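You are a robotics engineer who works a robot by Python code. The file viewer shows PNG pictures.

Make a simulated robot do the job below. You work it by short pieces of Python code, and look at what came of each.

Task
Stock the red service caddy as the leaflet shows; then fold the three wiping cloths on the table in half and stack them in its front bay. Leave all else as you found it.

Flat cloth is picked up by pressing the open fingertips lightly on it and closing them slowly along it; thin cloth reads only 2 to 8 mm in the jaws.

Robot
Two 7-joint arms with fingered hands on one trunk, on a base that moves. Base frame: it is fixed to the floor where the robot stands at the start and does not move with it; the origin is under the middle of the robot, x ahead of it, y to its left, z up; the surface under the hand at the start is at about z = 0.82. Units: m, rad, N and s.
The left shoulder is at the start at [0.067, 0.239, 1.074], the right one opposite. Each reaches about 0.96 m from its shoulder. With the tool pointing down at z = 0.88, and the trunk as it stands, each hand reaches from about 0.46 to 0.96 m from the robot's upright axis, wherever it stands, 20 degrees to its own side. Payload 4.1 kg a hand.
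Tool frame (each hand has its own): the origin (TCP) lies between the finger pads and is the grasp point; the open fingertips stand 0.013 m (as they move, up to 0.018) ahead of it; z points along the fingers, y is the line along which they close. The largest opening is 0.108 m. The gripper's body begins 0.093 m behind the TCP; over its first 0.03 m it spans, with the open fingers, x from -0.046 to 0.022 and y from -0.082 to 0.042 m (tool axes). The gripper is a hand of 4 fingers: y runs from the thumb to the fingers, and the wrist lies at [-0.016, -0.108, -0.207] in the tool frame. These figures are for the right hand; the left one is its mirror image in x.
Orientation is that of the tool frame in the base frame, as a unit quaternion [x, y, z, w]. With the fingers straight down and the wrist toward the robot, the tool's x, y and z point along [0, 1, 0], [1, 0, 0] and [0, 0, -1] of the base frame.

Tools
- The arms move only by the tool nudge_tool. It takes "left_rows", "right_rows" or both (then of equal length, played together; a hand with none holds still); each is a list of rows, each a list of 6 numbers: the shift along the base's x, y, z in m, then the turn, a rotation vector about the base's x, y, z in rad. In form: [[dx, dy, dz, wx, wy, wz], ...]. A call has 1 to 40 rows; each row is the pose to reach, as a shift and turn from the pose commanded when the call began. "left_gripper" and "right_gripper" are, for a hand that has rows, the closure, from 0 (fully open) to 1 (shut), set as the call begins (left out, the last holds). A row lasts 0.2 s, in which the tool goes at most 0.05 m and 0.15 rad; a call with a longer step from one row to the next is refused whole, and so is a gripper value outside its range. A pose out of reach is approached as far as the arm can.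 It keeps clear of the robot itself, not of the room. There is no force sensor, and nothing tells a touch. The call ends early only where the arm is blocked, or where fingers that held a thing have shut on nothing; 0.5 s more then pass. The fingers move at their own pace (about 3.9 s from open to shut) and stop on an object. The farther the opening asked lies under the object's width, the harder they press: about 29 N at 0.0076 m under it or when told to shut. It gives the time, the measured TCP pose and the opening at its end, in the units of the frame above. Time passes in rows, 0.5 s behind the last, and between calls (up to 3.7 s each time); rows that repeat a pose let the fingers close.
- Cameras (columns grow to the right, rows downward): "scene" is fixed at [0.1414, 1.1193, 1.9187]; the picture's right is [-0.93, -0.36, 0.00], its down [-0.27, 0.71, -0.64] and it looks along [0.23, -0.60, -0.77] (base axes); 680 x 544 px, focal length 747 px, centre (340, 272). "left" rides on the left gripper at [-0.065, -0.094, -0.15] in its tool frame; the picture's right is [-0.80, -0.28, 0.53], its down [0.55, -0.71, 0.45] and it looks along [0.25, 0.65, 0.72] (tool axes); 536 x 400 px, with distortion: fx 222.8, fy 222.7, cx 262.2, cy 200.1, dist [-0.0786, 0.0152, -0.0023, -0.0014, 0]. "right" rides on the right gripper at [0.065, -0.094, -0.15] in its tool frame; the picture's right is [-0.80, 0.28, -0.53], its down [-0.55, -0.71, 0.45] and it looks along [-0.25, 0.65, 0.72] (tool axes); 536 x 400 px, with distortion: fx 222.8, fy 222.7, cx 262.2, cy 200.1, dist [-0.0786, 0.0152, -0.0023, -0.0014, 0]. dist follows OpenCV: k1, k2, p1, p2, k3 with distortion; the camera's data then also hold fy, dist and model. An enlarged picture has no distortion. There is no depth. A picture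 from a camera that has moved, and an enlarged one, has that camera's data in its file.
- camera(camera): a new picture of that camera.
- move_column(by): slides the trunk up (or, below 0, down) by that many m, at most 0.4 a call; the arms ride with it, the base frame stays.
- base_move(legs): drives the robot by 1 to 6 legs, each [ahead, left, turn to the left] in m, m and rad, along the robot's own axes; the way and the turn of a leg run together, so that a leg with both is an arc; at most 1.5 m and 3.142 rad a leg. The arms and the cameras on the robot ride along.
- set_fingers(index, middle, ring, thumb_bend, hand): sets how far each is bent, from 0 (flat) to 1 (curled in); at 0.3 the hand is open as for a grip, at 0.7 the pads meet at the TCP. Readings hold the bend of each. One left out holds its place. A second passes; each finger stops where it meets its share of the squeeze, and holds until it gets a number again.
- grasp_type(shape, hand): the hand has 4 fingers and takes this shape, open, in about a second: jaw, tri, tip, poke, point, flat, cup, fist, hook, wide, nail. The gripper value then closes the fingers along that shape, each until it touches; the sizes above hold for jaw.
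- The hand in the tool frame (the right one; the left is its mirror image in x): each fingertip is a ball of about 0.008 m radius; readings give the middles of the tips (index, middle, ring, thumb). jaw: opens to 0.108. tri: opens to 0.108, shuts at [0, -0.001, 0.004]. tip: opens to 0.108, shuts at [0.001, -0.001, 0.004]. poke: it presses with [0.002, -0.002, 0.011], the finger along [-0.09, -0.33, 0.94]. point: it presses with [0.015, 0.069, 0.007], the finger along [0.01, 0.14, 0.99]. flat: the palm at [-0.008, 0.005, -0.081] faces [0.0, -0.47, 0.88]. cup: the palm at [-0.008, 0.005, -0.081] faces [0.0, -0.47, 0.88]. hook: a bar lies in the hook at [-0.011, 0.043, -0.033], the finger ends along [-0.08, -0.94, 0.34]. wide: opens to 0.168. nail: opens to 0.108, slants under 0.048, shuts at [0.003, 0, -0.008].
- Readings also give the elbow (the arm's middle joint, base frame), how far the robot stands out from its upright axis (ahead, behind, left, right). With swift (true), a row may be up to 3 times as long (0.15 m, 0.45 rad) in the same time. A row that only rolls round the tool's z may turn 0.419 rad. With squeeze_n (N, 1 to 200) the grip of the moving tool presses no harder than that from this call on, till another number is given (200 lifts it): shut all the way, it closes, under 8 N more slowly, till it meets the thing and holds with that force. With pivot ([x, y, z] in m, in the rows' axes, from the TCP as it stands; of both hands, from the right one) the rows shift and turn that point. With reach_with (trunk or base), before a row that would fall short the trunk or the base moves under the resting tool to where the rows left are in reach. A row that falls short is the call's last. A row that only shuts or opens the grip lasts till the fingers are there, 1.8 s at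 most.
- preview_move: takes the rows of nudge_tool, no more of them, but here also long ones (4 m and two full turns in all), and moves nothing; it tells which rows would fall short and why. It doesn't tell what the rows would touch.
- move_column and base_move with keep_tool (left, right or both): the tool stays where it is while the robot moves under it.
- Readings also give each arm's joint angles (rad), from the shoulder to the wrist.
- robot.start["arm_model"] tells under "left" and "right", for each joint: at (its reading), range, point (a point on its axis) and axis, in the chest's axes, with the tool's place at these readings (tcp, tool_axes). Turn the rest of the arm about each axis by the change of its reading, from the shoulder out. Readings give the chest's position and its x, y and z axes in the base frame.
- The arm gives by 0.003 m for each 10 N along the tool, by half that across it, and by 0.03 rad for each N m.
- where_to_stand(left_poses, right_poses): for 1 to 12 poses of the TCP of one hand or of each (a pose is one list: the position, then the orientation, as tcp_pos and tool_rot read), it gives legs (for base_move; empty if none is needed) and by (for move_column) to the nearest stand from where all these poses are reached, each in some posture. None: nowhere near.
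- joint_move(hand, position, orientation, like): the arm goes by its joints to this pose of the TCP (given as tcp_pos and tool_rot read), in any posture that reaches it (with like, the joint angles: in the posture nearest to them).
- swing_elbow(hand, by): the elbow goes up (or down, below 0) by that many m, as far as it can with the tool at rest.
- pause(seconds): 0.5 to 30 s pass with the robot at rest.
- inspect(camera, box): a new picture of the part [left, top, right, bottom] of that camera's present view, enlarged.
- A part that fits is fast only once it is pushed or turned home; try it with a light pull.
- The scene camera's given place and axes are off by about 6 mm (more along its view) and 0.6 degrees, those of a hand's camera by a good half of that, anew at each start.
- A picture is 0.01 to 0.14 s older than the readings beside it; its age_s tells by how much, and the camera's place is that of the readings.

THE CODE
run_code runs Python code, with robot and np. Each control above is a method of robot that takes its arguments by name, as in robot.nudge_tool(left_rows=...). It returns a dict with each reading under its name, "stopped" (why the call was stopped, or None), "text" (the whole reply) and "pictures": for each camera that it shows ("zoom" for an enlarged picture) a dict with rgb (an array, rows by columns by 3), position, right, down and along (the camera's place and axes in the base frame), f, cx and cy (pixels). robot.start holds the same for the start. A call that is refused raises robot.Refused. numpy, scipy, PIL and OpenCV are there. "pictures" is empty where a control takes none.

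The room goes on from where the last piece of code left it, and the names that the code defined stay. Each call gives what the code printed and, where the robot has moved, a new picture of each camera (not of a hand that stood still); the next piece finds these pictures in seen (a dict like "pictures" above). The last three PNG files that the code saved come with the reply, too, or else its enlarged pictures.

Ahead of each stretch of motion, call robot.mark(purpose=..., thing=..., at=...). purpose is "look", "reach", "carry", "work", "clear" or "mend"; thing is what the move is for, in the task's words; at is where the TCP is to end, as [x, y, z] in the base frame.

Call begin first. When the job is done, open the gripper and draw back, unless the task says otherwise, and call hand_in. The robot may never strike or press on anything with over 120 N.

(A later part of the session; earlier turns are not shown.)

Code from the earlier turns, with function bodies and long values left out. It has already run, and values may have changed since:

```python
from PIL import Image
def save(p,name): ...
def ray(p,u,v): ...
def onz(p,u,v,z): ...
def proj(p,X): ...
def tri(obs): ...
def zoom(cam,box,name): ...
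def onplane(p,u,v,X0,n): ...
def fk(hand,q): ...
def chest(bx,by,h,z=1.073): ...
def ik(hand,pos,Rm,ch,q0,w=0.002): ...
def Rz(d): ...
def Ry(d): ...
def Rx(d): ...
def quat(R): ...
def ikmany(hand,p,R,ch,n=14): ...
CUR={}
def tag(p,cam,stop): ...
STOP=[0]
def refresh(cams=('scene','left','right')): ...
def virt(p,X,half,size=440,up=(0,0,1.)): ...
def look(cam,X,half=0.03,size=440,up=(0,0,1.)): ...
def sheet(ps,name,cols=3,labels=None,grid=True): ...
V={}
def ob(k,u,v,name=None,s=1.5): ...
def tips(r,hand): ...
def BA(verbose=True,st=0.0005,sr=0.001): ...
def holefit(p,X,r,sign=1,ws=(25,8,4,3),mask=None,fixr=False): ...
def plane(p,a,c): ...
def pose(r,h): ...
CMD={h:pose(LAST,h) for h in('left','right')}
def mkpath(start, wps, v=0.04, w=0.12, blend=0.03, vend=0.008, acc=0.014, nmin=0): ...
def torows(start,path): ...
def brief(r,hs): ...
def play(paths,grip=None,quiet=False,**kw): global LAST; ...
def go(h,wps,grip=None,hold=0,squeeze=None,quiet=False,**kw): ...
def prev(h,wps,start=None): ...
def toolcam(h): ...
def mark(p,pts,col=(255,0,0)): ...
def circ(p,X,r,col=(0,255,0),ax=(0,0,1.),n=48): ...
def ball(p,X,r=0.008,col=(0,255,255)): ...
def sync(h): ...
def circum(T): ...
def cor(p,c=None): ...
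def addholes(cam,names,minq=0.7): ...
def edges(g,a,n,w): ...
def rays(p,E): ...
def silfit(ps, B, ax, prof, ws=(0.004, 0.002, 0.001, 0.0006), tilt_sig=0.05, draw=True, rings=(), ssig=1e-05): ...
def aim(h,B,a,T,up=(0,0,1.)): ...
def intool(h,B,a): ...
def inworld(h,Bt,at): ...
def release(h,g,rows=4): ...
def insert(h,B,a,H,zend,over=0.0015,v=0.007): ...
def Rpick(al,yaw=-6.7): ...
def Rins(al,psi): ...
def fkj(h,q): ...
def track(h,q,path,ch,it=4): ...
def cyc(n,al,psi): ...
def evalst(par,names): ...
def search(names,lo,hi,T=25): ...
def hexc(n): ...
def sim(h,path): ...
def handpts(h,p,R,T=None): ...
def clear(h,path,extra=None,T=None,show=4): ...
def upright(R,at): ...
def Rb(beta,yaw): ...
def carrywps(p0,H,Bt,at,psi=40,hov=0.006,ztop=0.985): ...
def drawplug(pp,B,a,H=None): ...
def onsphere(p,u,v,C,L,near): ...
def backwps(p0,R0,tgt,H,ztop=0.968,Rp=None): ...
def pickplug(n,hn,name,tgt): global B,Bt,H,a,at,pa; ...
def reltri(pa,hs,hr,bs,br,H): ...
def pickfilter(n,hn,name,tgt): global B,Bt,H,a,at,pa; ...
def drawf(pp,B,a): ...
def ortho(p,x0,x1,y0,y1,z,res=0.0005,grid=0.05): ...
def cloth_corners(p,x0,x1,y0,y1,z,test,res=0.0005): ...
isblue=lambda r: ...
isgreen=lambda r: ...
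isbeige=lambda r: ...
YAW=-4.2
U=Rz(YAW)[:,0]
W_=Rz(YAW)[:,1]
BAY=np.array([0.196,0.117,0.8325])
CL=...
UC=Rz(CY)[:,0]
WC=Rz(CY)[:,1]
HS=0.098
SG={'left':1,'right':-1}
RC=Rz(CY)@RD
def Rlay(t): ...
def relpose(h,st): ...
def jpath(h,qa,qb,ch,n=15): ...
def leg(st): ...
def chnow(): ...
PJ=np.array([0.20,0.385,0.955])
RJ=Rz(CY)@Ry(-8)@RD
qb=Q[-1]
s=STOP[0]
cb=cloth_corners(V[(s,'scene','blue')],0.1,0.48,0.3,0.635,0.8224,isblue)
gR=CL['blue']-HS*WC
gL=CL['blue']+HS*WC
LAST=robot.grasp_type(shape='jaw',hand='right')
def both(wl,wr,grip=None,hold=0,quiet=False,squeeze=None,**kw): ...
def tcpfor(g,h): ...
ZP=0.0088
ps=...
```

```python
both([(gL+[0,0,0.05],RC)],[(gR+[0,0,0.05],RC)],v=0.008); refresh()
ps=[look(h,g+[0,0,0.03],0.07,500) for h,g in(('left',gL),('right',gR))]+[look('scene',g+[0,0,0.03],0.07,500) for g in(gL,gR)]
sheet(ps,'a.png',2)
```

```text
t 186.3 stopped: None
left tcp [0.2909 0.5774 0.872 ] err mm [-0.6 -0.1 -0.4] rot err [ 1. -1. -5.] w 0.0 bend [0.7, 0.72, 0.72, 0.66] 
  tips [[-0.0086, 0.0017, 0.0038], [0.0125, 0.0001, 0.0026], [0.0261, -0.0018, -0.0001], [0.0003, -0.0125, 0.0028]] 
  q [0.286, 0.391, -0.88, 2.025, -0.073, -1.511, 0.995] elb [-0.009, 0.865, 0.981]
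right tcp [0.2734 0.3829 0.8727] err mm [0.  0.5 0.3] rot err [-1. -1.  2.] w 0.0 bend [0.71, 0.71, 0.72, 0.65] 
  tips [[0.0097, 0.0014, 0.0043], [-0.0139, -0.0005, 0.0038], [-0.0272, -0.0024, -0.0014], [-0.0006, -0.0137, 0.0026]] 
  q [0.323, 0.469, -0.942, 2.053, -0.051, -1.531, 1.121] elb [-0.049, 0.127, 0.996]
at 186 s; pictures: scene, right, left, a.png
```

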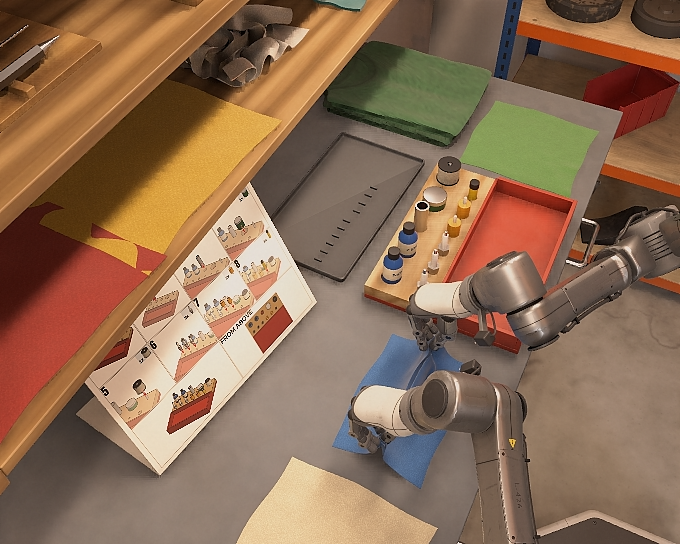

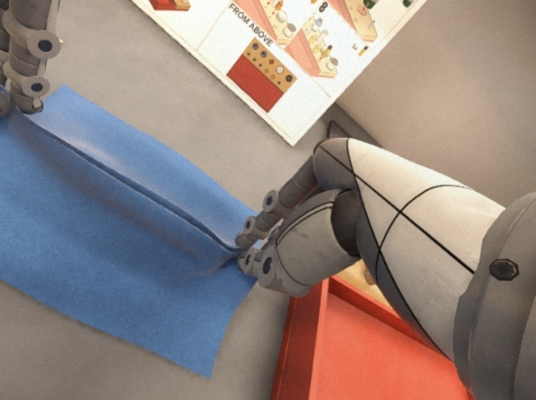

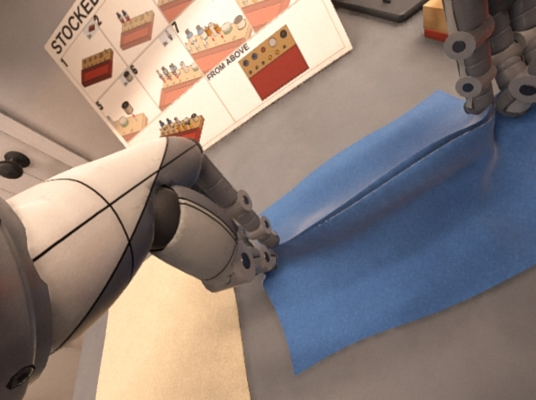

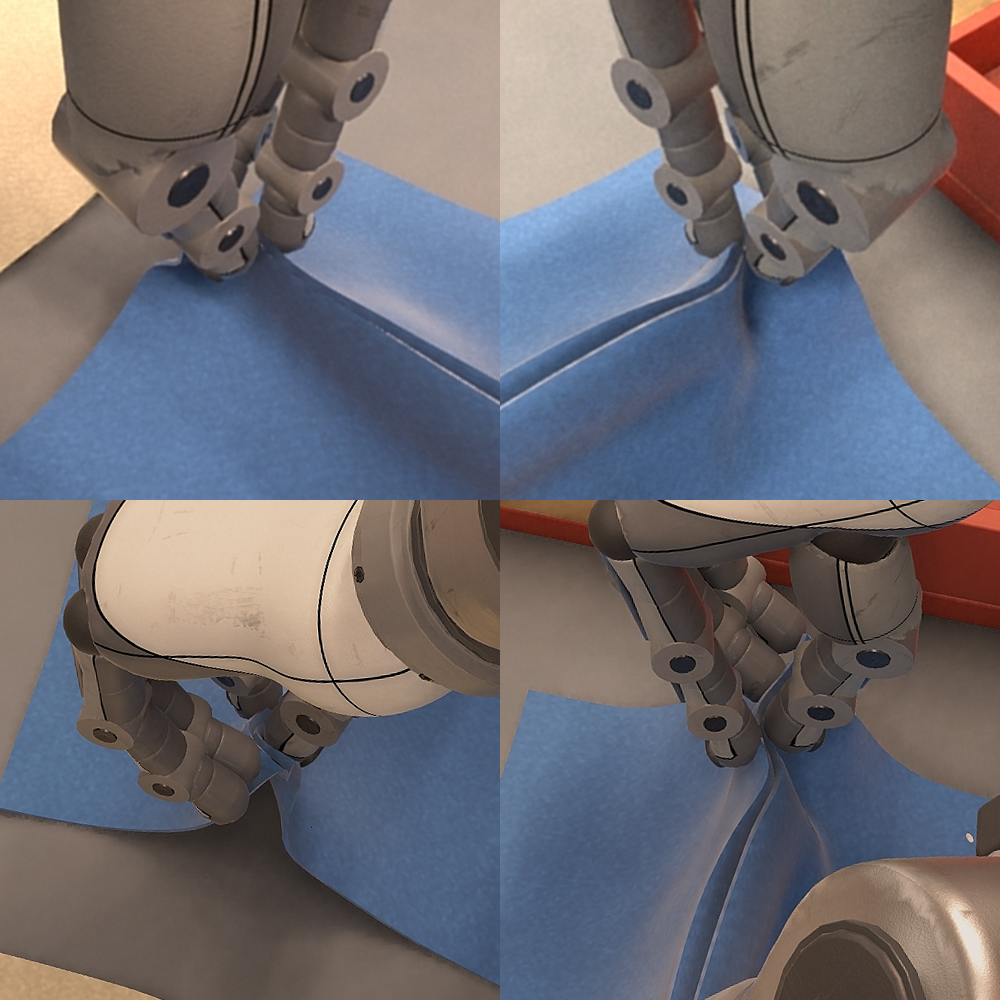

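```python
PN=np.array([0,-0.006,0.004])   # pinch point in the tool frame
def pin(c,R,h,w=None): return (np.array(c)+SG[h]*HS*(W_ if w is None else w)-R@PN,R)
def two(seq,w=None):
    return [[pin(s[0],s[1],h,w)+tuple(s[2:]) for s in seq] for h in('left','right')]
c0=CL['blue']-0.006*UC
def ubay(c): return (np.array(c)-BAY)@U
c1=c0+[0,0,0.115]; c2=c0-(ubay(c0)-0.04)*U; c2[2]=0.985; print(ubay(c0),c2)
both(*two([(c1,RC,0.02),(c2,Rlay(10),0.02)]),blend=0.03); refresh()
cc=c2-[0,0,0.05]
ps=[look(cm,cc,0.16,600) for cm in('left','right','scene')]
sheet(ps,'a.png',3)
```

```text
0.053610477070741534 [0.2629 0.4815 0.985 ]
t 188.4 stopped: None
left tcp [0.2756 0.5784 0.99  ] err mm [ 0.3 -0.5  0. ] rot err [ 2. -6. -5.] w 0.0 bend [0.7, 0.72, 0.72, 0.67] 
  tips [[-0.0086, 0.0017, 0.0038], [0.0129, -0.0011, 0.0028], [0.0261, -0.0018, -0.0001], [0.0003, -0.0125, 0.0028]] 
  q [0.346, 0.393, -0.895, 2.299, -0.199, -1.74, 0.993] elb [0.013, 0.861, 0.99]
right tcp [0.26   0.3837 0.9907] err mm [-0.9  0.3  0.7] rot err [ 1.  2. -3.] w 0.0 bend [0.7, 0.71, 0.72, 0.65] 
  tips [[0.0097, 0.0014, 0.0043], [-0.0139, -0.0005, 0.0038], [-0.0272, -0.0024, -0.0014], [0.0002, -0.0133, 0.002]] 
  q [0.387, 0.487, -0.939, 2.33, -0.138, -1.749, 1.098] elb [-0.025, 0.122, 1.009]
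at 189 s; pictures: scene, right, left, a.png
```

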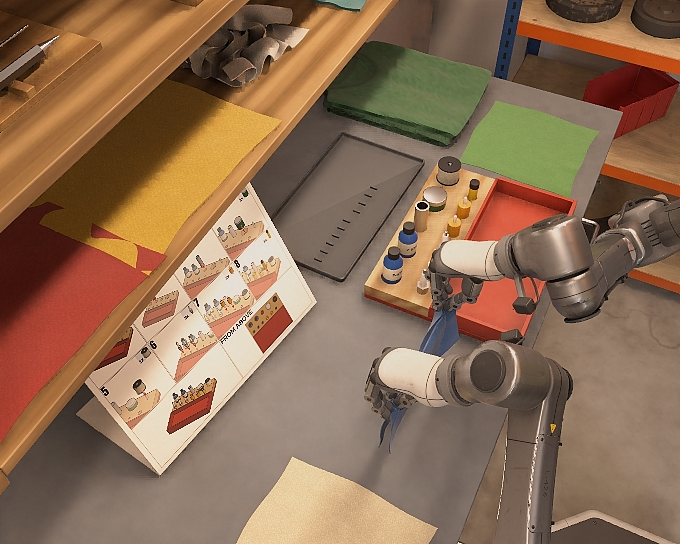

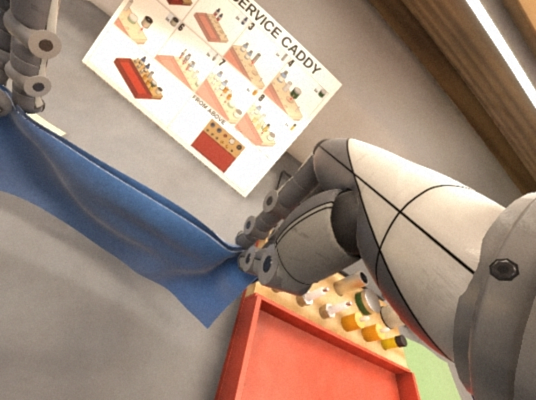

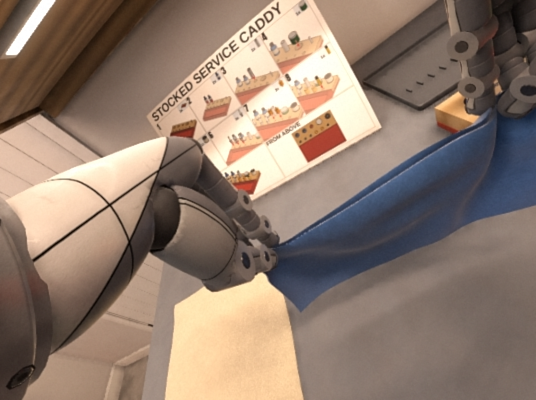

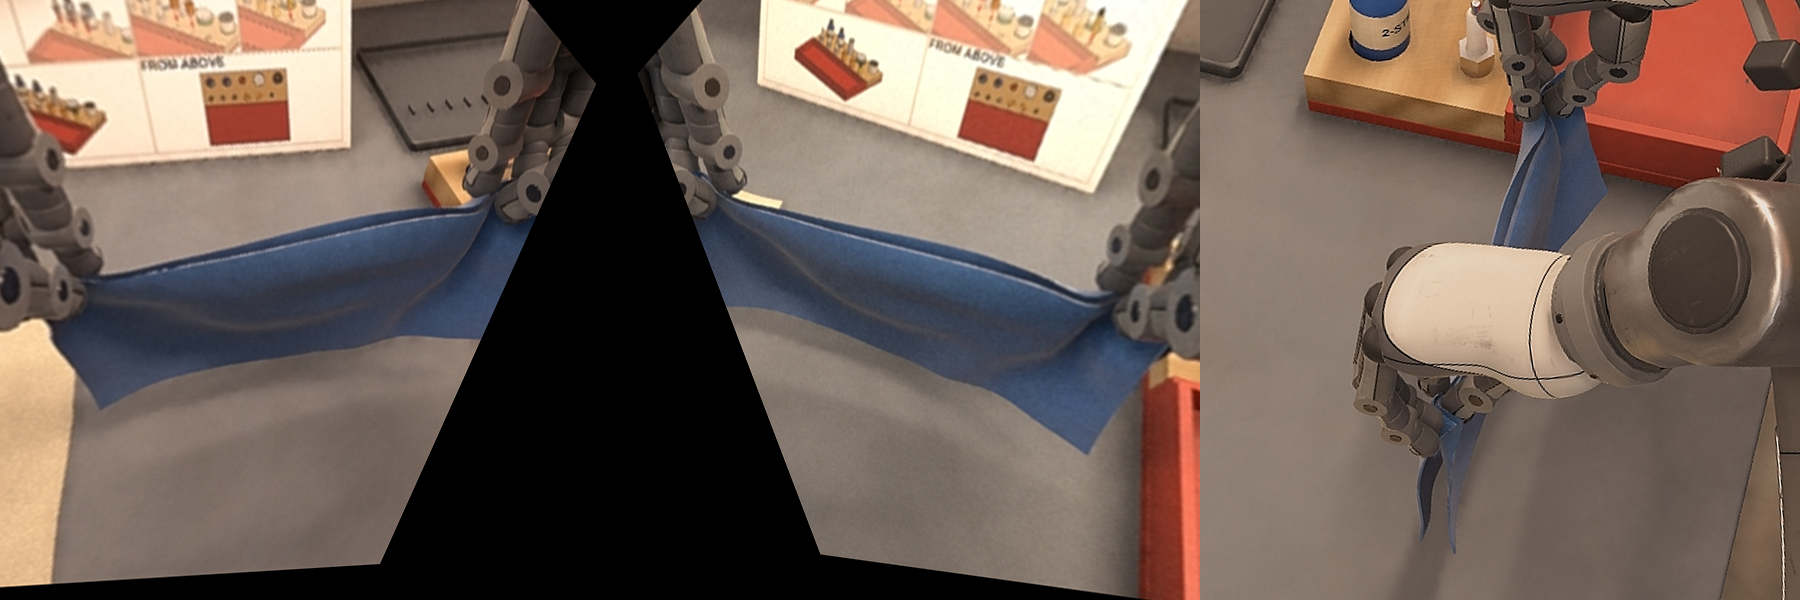

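```python
print('near left',tri([(cor(ps[0]),102,410),(cor(ps[2]),255,552)])); print('near right',tri([(cor(ps[1]),489,455),(cor(ps[2]),407,192)]))
for y in(0.59,0.60,0.61): print(onplane(cor(ps[2]),223,541,np.array([0,y,0]),np.array([0,1.,0])))
stB=np.r_[(BAY-0.59*U)[:2],np.radians(YAW)]; chB=chest(*stB,1.323); print(stB,leg(stB))
def bp(u,z,v=0): return np.r_[(BAY+u*U+v*W_)[:2],z]
def layseq(zend):
    return [(bp(-0.125,0.948),Rlay(10),0.02),(bp(-0.06,0.922),Rlay(10),0.02),(bp(0.005,0.897),Rlay(8),0.015),(bp(0.047,zend),Rlay(5),0.01)]
for h,w in zip(('left','right'),two(layseq(0.851))):
    pth=mkpath(relpose(h,stB),w,blend=0.02); Q,E,PP=track(h,LAST[h+'_joint angles'],pth,chB); print(h,len(pth),Q.min(0).round(2),Q.max(0).round(2),E.max(),PP[-1,3].round(2)); clear(h,pth[-3:]); clear(h,pth[-1:],T=[[0.009,0.02,0.004],[-0.01,0.02,0.004],[-0.028,0.02,0],[0,-0.02,0.003]] if h=='right' else [[-0.009,0.02,0.004],[0.01,0.02,0.004],[0.028,0.02,0],[0,-0.02,0.003]])
```

```text
near left (array([0.2625, 0.606 , 0.8796]), [0.0007, 0.0007])
near right (array([0.2219, 0.362 , 0.8812]), [0.0001, 0.0001])
[0.2842 0.59   0.8544]
[0.2815 0.6    0.8746]
[0.2789 0.61   0.8948]
[-0.3924  0.1602 -0.0733] [-0.12471354080188592, -0.3704685327279801, -0.003303828583761839]
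left 18 [ 0.24  0.37 -0.95  1.66 -0.27 -1.71  1.  ] [ 0.46  0.43 -0.84  2.3  -0.02 -1.25  1.05] 3.451496595517072e-12 [-0.1   0.48  1.01]
 clearance [('caddy', (-0.009, 1, 0)), ('table', (0.022, 2, 0)), ('p2', (0.023, 2, 9)), ('p1', (0.033, 2, 18)), ('p3', (0.037, 2, 9)), ('b2', (0.071, 2, 10))]
 clearance [('caddy', (-0.009, 0, 0)), ('p2', (0.003, 0, 13)), ('p1', (0.018, 0, 17)), ('table', (0.021, 0, 0)), ('p3', (0.026, 0, 9)), ('b2', (0.056, 0, 9))]
right 18 [ 0.31  0.43 -1.02  1.68 -0.24 -1.72  1.11] [ 0.51  0.5  -0.92  2.32  0.02 -1.25  1.14] 3.0118196977836825e-12 [-0.14 -0.22  1.02]
 clearance [('caddy', (-0.009, 2, 0)), ('yel', (0.019, 2, 13)), ('f2', (0.022, 2, 9)), ('table', (0.022, 2, 7)), ('f2n', (0.031, 2, 9)), ('f1', (0.067, 2, 9))]
 clearance [('caddy', (-0.009, 0, 0)), ('yel', (-0.0, 0, 17)), ('f2', (0.01, 0, 9)), ('f2n', (0.018, 0, 9)), ('table', (0.021, 0, 0)), ('tin', (0.053, 0, 9))]
at 189 s; pictures: none, as the robot has not moved
```

```python
def drive(st,**kw):
    global LAST
    LAST=robot.base_move(legs=[leg(st)],**kw); STOP[0]+=1; print('base',LAST['stopped'],LAST['robot x, y, heading'],'t',LAST['t'])
    refresh(); CMD['left']=toolcam('left'); CMD['right']=toolcam('right')
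def layseq(zend,ue=0.038):
    return [(bp(-0.122,0.95),Rlay(10),0.02),(bp(-0.06,0.922),Rlay(10),0.018),(bp(0.005,0.897),Rlay(10),0.014),(bp(ue,zend),Rlay(10),0.009)]
robot.mark(purpose='carry',thing='blue wiping cloth',at=[float(x) for x in pin(bp(0.038,0.851),Rlay(10),'right')[0]])
drive(stB); print(CMD['left'][0],CMD['right'][0])
both(*two(layseq(0.851)[:3]),blend=0.02); refresh()
ps=[look(cm,bp(-0.03,0.86),0.16,600) for cm in('left','right','scene')]
sheet(ps,'a.png',3)
```

```text
base None [-0.3883, 0.1685, -0.07] t 192.3
[0.1261 0.2204 0.9895] [0.1102 0.0251 0.9903]
t 195.7 stopped: None
left tcp [0.2133 0.2137 0.9022] err mm [-0.1 -0.3  0.2] rot err [-1.  3. -1.] w 0.0 bend [0.7, 0.72, 0.72, 0.66] 
  tips [[-0.0092, 0.0023, 0.0034], [0.0129, -0.0011, 0.0028], [0.028, -0.0022, -0.0009], [0.0003, -0.0125, 0.0028]] 
  q [0.384, 0.4, -0.871, 1.918, -0.148, -1.391, 1.058] elb [-0.121, 0.504, 0.997]
right tcp [0.1984 0.0187 0.9025] err mm [-0.6  0.2  0.5] rot err [ 1.  4. -0.] w 0.0 bend [0.7, 0.71, 0.72, 0.66] 
  tips [[0.0109, 0.0025, 0.0036], [-0.0128, -0.0008, 0.0039], [-0.0274, -0.0013, -0.0005], [0.0005, -0.0123, 0.003]] 
  q [0.421, 0.489, -0.929, 1.944, -0.103, -1.379, 1.136] elb [-0.165, -0.234, 1.015]
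at 196 s; pictures: scene, right, left, a.png
```

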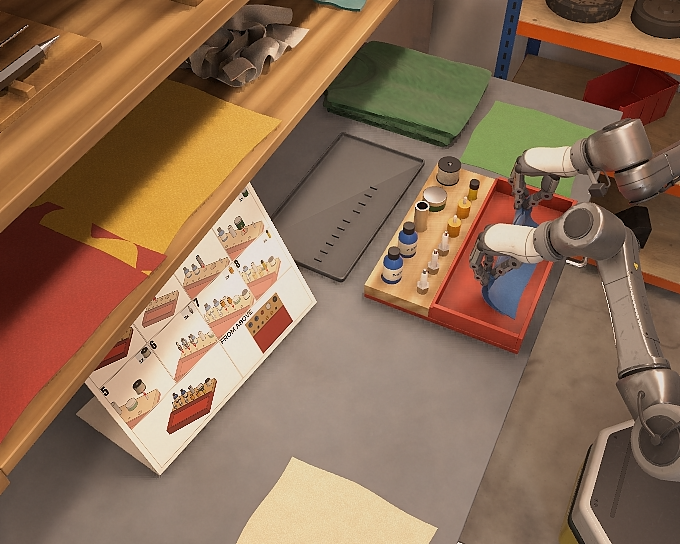

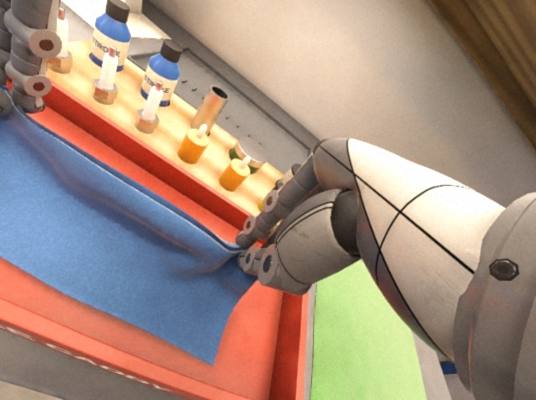

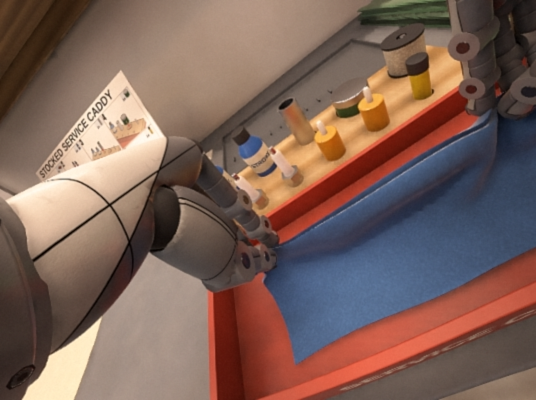

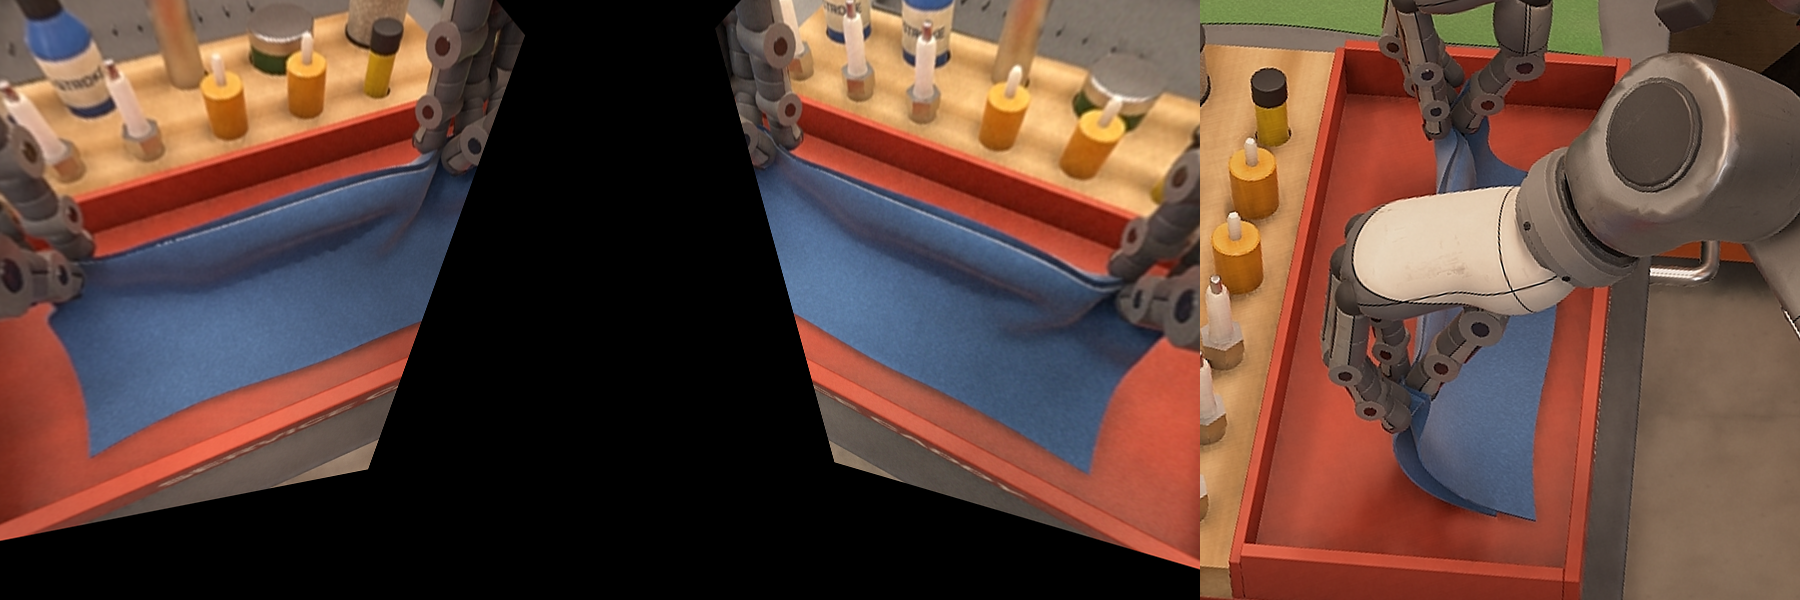

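```python
seq=[(bp(0.038,0.866),Rlay(17),0.01),(bp(0.057,0.854),Rlay(21),0.007)]
for h,w in zip(('left','right'),two(seq)): clear(h,mkpath(CMD[h],w)[-1:])
both(*two(seq),blend=0.012); refresh()
ps=[look(cm,bp(0.0,0.84),0.16,600) for cm in('left','right','scene')]
sheet(ps,'a.png',3)
ps=[look('scene',bp(0.01,0.84,0.115),0.075,600),look('right',bp(0.0,0.84,-0.115),0.075,600),look('left',bp(0.0,0.84,0.115),0.075,600)]; sheet(ps,'b.png',3)
```

```text
clearance [('caddy', (-0.009, 0, 0)), ('table', (0.023, 0, 0)), ('p2', (0.025, 0, 9)), ('p1', (0.037, 0, 17)), ('p3', (0.038, 0, 9)), ('b2', (0.076, 0, 9))]
 clearance [('caddy', (-0.009, 0, 0)), ('yel', (0.022, 0, 13)), ('table', (0.023, 0, 0)), ('f2', (0.025, 0, 9)), ('f2n', (0.032, 0, 9)), ('f1', (0.068, 0, 9))]
t 197.9 stopped: None
left tcp [0.2636 0.2098 0.8599] err mm [-0.6 -0.5  0. ] rot err [-1. -4. -0.] w 0.0 bend [0.7, 0.72, 0.72, 0.66] 
  tips [[-0.0092, 0.0023, 0.0034], [0.0129, -0.0011, 0.0028], [0.028, -0.0022, -0.0009], [-0.0007, -0.0118, 0.0029]] 
  q [0.358, 0.367, -0.885, 1.653, -0.415, -1.059, 1.208] elb [-0.131, 0.493, 0.988]
right tcp [0.2495 0.0149 0.8602] err mm [-0.3  0.1  0.3] rot err [ 2.  2. -1.] w 0.0 bend [0.7, 0.71, 0.72, 0.66] 
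  tips [[0.0109, 0.0025, 0.0036], [-0.0128, -0.0008, 0.0039], [-0.0274, -0.0013, -0.0005], [0.0005, -0.0123, 0.003]] 
  q [0.396, 0.447, -0.951, 1.676, -0.375, -1.07, 1.285] elb [-0.172, -0.22, 1.004]
at 198 s; pictures: scene, right, left, a.png, b.png
```

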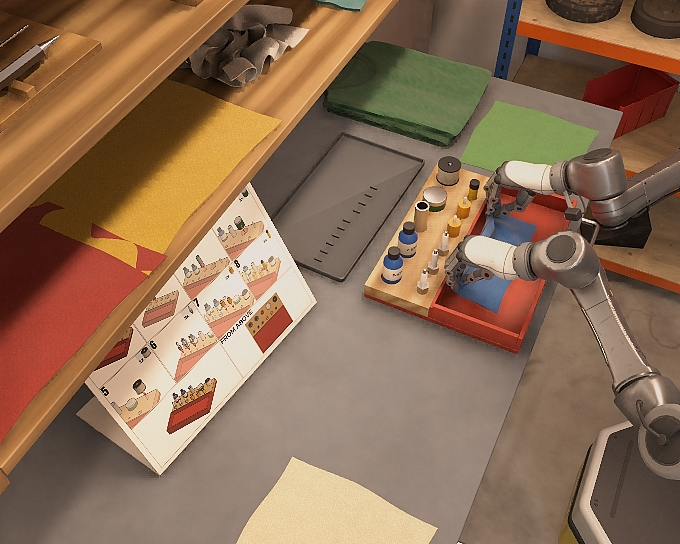

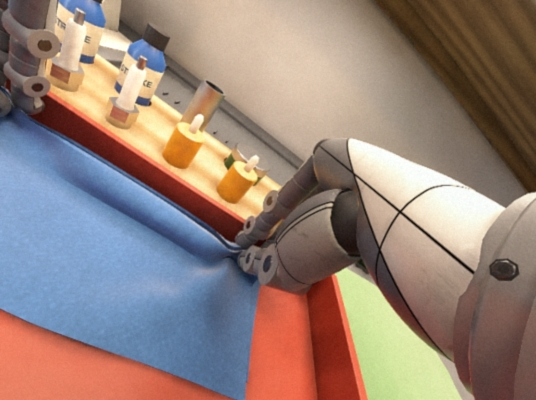

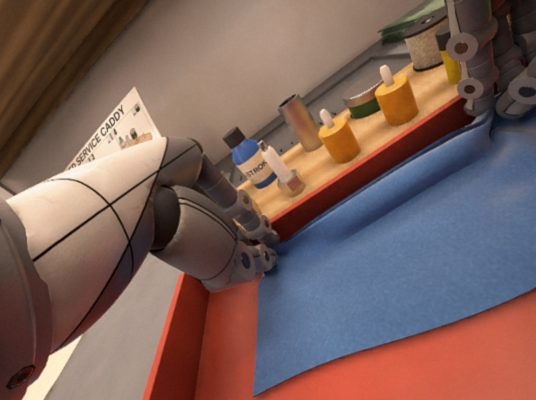

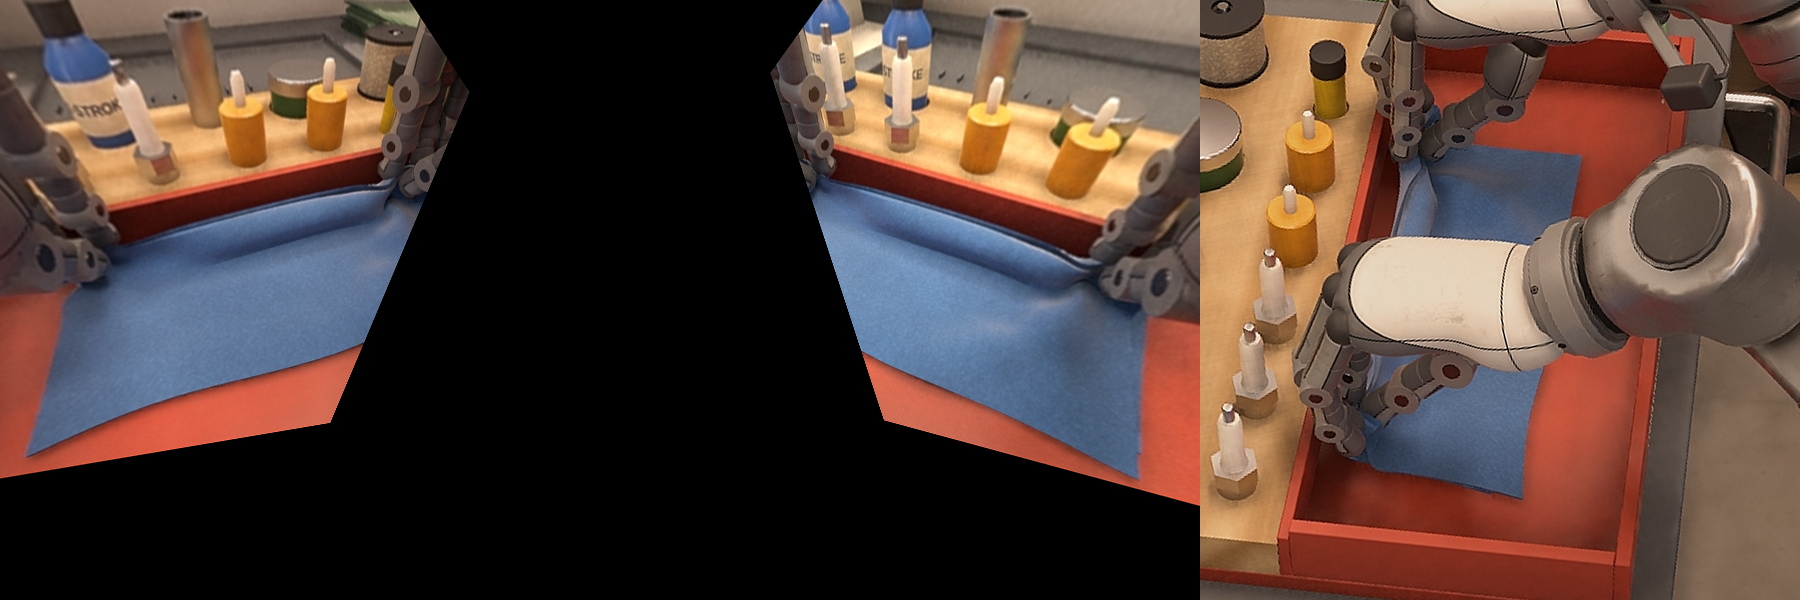

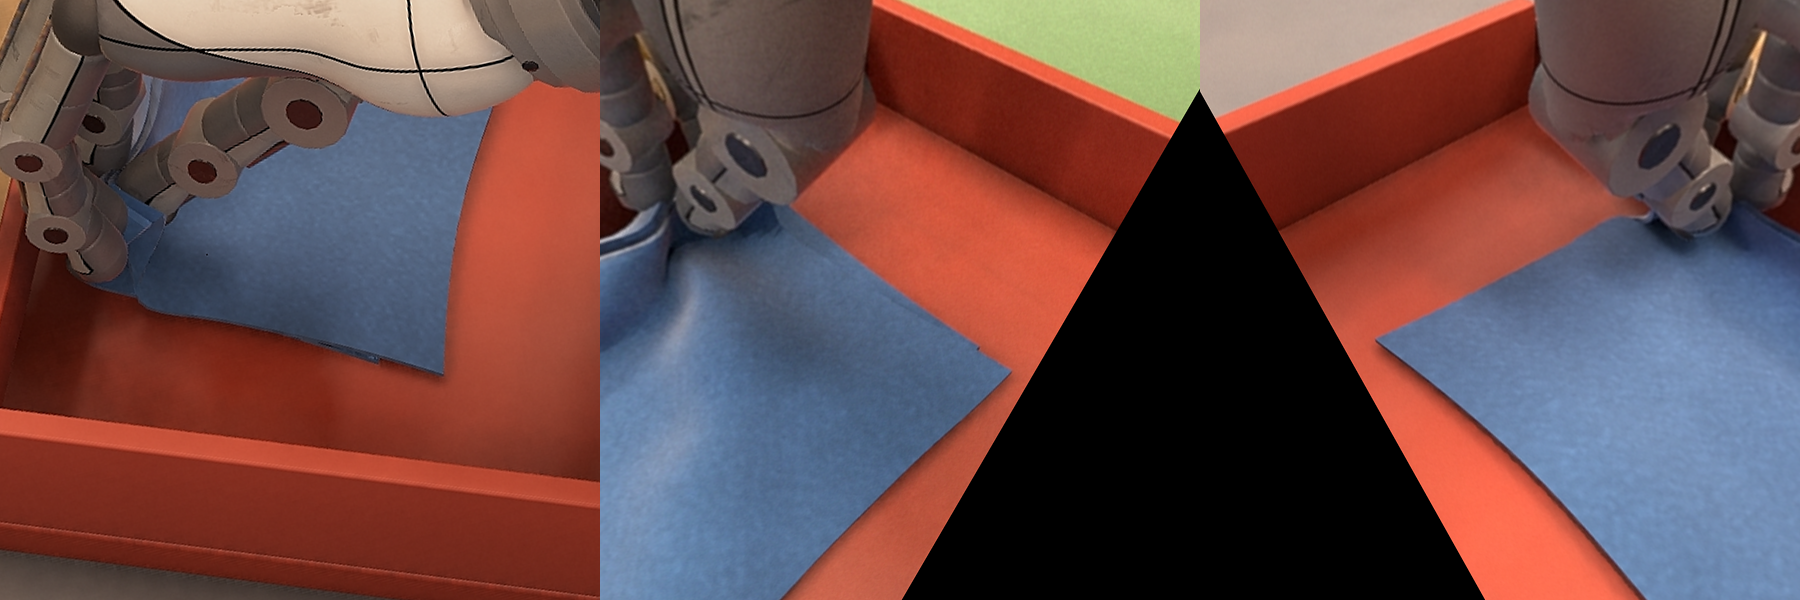

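```python
robot.mark(purpose='clear',thing='blue wiping cloth',at=[float(x) for x in pin(bp(0.02,0.96),Rlay(12),'right')[0]])
both(*two([(bp(0.047,0.857),Rlay(21))]),grip=0.83,nmin=5,v=0.003,quiet=True); print(LAST['left_width'],LAST['right_width'],LAST['left_fingertips'])
refresh(); ps0=[look('scene',bp(0.03,0.845,0.115),0.06,500),look('left',bp(0.03,0.845,-0.06),0.08,500)]; sheet(ps0,'b.png',2)
both(*two([(bp(0.047,0.89),Rlay(19),0.012),(bp(0.02,0.96),Rlay(12),0.03)]),blend=0.015); refresh()
ps=[look(cm,bp(0.0,0.84),0.16,600) for cm in('left','right','scene')]
sheet(ps,'a.png',3)
```

```text
0.0221 0.0186 [[-0.0081, 0.0167, 0.0043], [0.0088, 0.0214, 0.0051], [0.0273, 0.0166, -0.0003], [0.0008, -0.0176, 0.0031]]
t 201.3 stopped: None
left tcp [0.2275 0.2127 0.9656] err mm [-0.6 -0.2  0.4] rot err [-2. -2. -2.] w 0.0205 bend [0.63, 0.63, 0.63, 0.62] 
  tips [[-0.0081, 0.0167, 0.0043], [0.0096, 0.0171, 0.0041], [0.0273, 0.0166, -0.0003], [0.0008, -0.0176, 0.0031]] 
  q [0.456, 0.4, -0.82, 2.009, -0.105, -1.501, 1.011] elb [-0.094, 0.498, 1.01]
right tcp [0.2135 0.0173 0.965 ] err mm [-0.3 -0.1 -0.2] rot err [-4. -3.  0.] w 0.0178 bend [0.63, 0.63, 0.63, 0.64] 
  tips [[0.009, 0.0172, 0.0044], [-0.0104, 0.0176, 0.0047], [-0.0264, 0.0166, -0.0002], [-0.0015, -0.0176, 0.0024]] 
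  q [0.496, 0.496, -0.883, 2.032, -0.056, -1.485, 1.1] elb [-0.138, -0.236, 1.031]
at 201 s; pictures: scene, right, left, b.png, a.png
```

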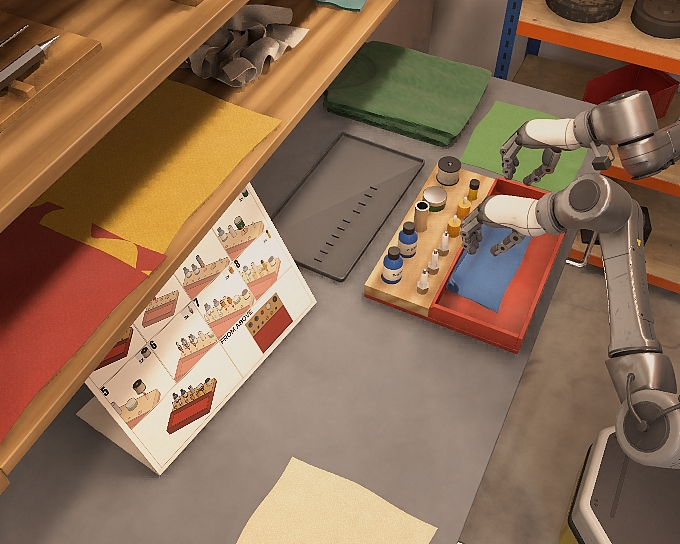

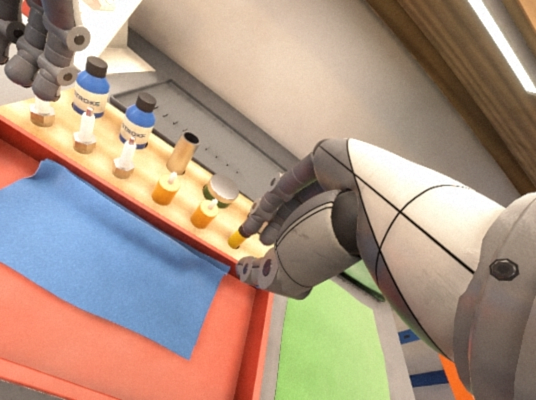

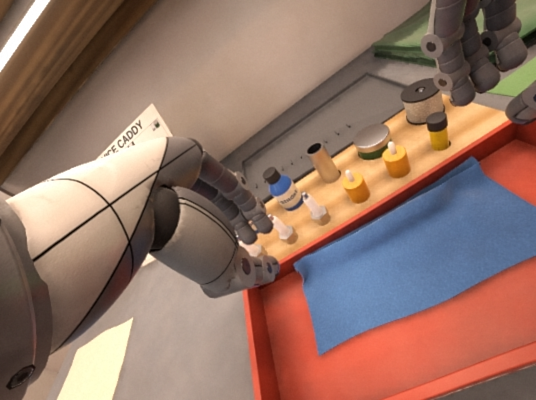

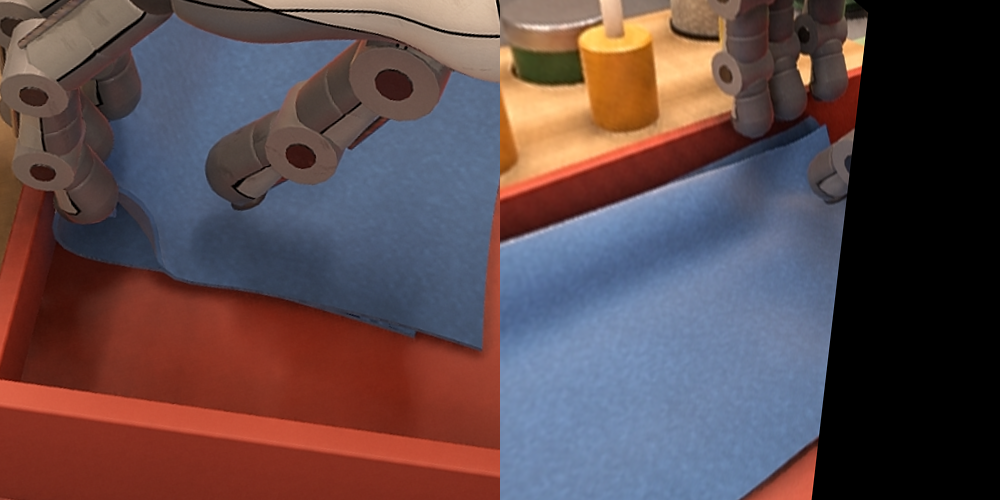

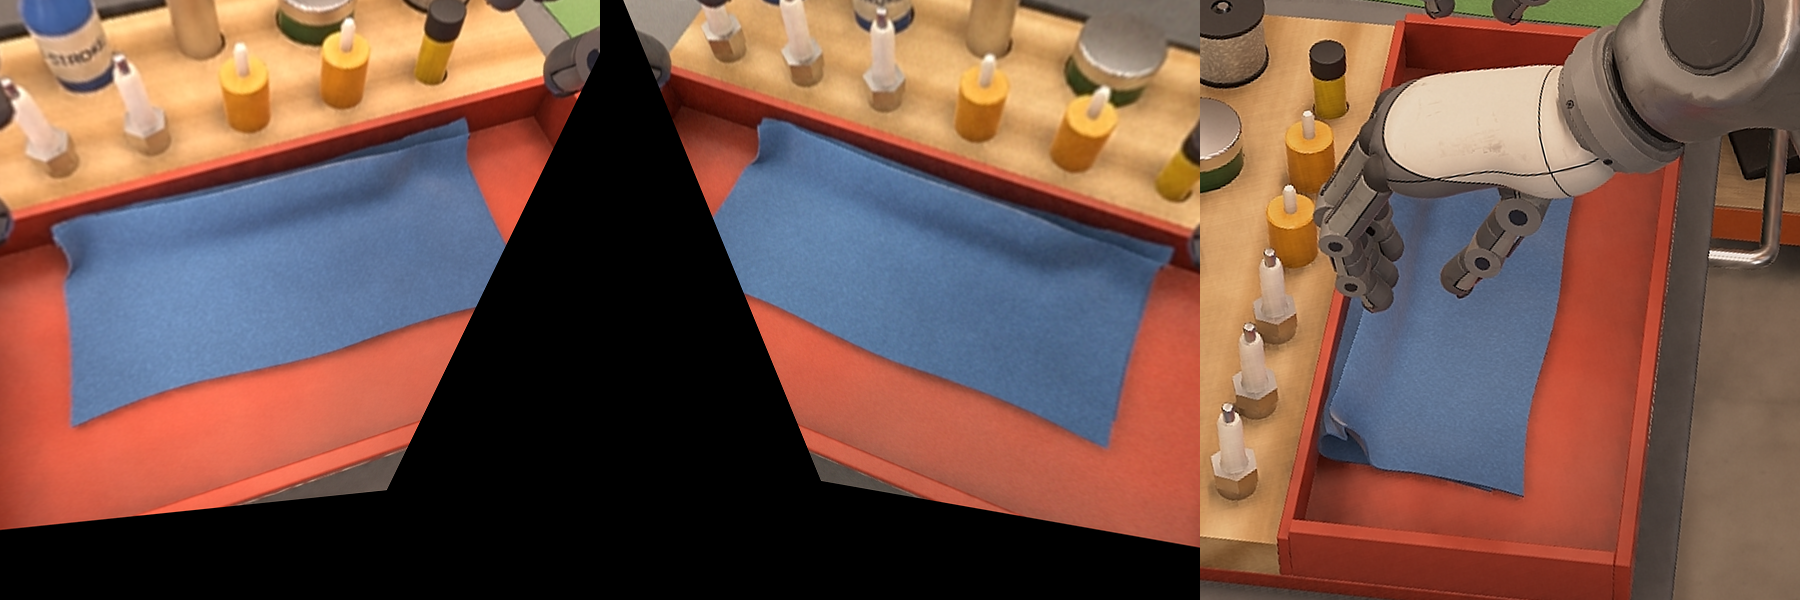

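```python
ps=[look('scene',bp(0.055,0.842,0.12),0.04,600),look('right',bp(0.055,0.842,0.12),0.04,600),look('left',bp(0.055,0.842,0.12),0.04,600),
    look('left',bp(0.055,0.842,-0.12),0.04,600),look('right',bp(0.055,0.842,-0.12),0.04,600),look('left',bp(0.055,0.842,0.0),0.05,600)]
sheet(ps,'a.png',3); PS=ps
def uv(X): d=np.array(X)-BAY; return np.array([d@U,d@W_,X[2]]).round(4)
for cm in('left','right'):
    cs,ce,ar=cloth_corners(CUR[cm],0.1,0.31,-0.07,0.31,0.837,isblue); print(cm,{k:uv(np.r_[v,0.837])[:2] for k,v in cs.items()},ar)
```

```text
left {'FL': array([0.087 , 0.1192]), 'FR': array([ 0.0866, -0.135 ]), 'NL': array([-0.0273,  0.1253]), 'NR': array([ 0.0023, -0.1207])} 0.02705025
right {'FL': array([0.0836, 0.124 ]), 'FR': array([ 0.0852, -0.1296]), 'NL': array([-0.023,  0.068]), 'NR': array([-0.0328, -0.1197])} 0.025736000000000002
at 201 s; pictures: a.png
```

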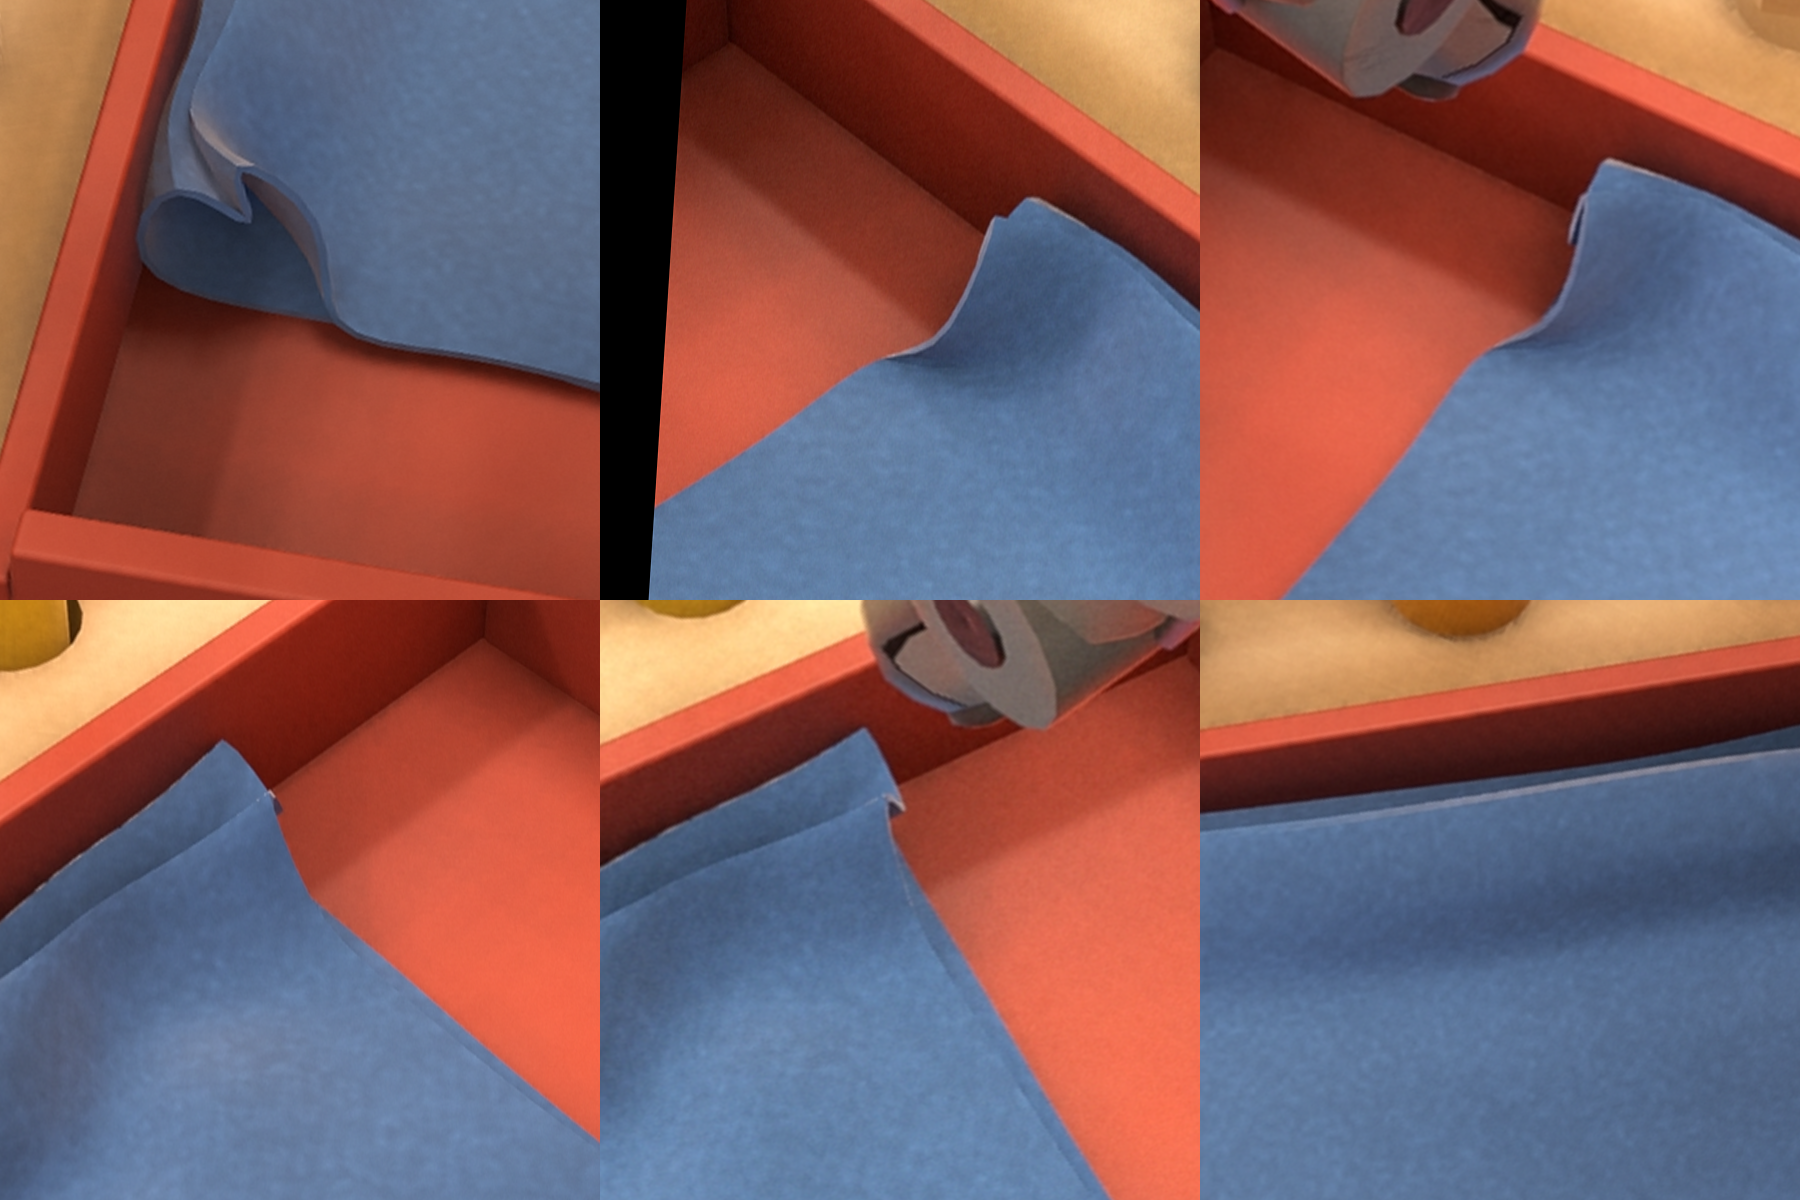

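```python
CL['beige']=np.array([0.304,0.775,0.8224])
st=np.r_[(CL['beige']-0.585*U)[:2],np.radians(YAW)]
g=CL['beige']-0.007*UC-HS*WC
robot.mark(purpose='reach',thing='beige wiping cloth',at=[float(g[0]),float(g[1]),0.833])
drive(st); print(CMD['left'][0],CMD['right'][0])
s=STOP[0]; out=[]
for cm in('left','right'):
    V[(s,cm,'beige')]=look(cm,CL['beige'],0.22,900); out.append(ortho(V[(s,cm,'beige')],0.12,0.48,0.6,0.96,0.8224,0.0006)[0])
V[(s,'scene','bay')]=look('scene',[0.24,0.11,0.85],0.24,1000)
Image.fromarray(np.hstack(out)).save('a.png'); sheet([V[(s,'scene','bay')]],'b.png',1)
for cm in('left','right'): print(cloth_corners(V[(s,cm,'beige')],0.12,0.48,0.62,0.96,0.8224,lambda r:(r[...,0]>r[...,2]+45)&(r[...,0]>150)))
```

```text
base None [-0.2811, 0.8107, -0.066] t 205.1
[0.3347 0.8606 0.9652] [0.3221 0.6651 0.9651]
({'FL': array([0.438, 0.889]), 'FR': array([0.4155, 0.64  ]), 'NL': array([0.2425, 0.907 ]), 'NR': array([0.291 , 0.6455])}, array([0.3287, 0.7774]), 0.050523250000000006)
({'FL': array([0.4355, 0.888 ]), 'FR': array([0.4135, 0.642 ]), 'NL': array([0.2115, 0.7815]), 'NR': array([0.2225, 0.6595])}, array([0.3312, 0.7603]), 0.0463755)
at 205 s; pictures: scene, right, left, a.png, b.png
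```

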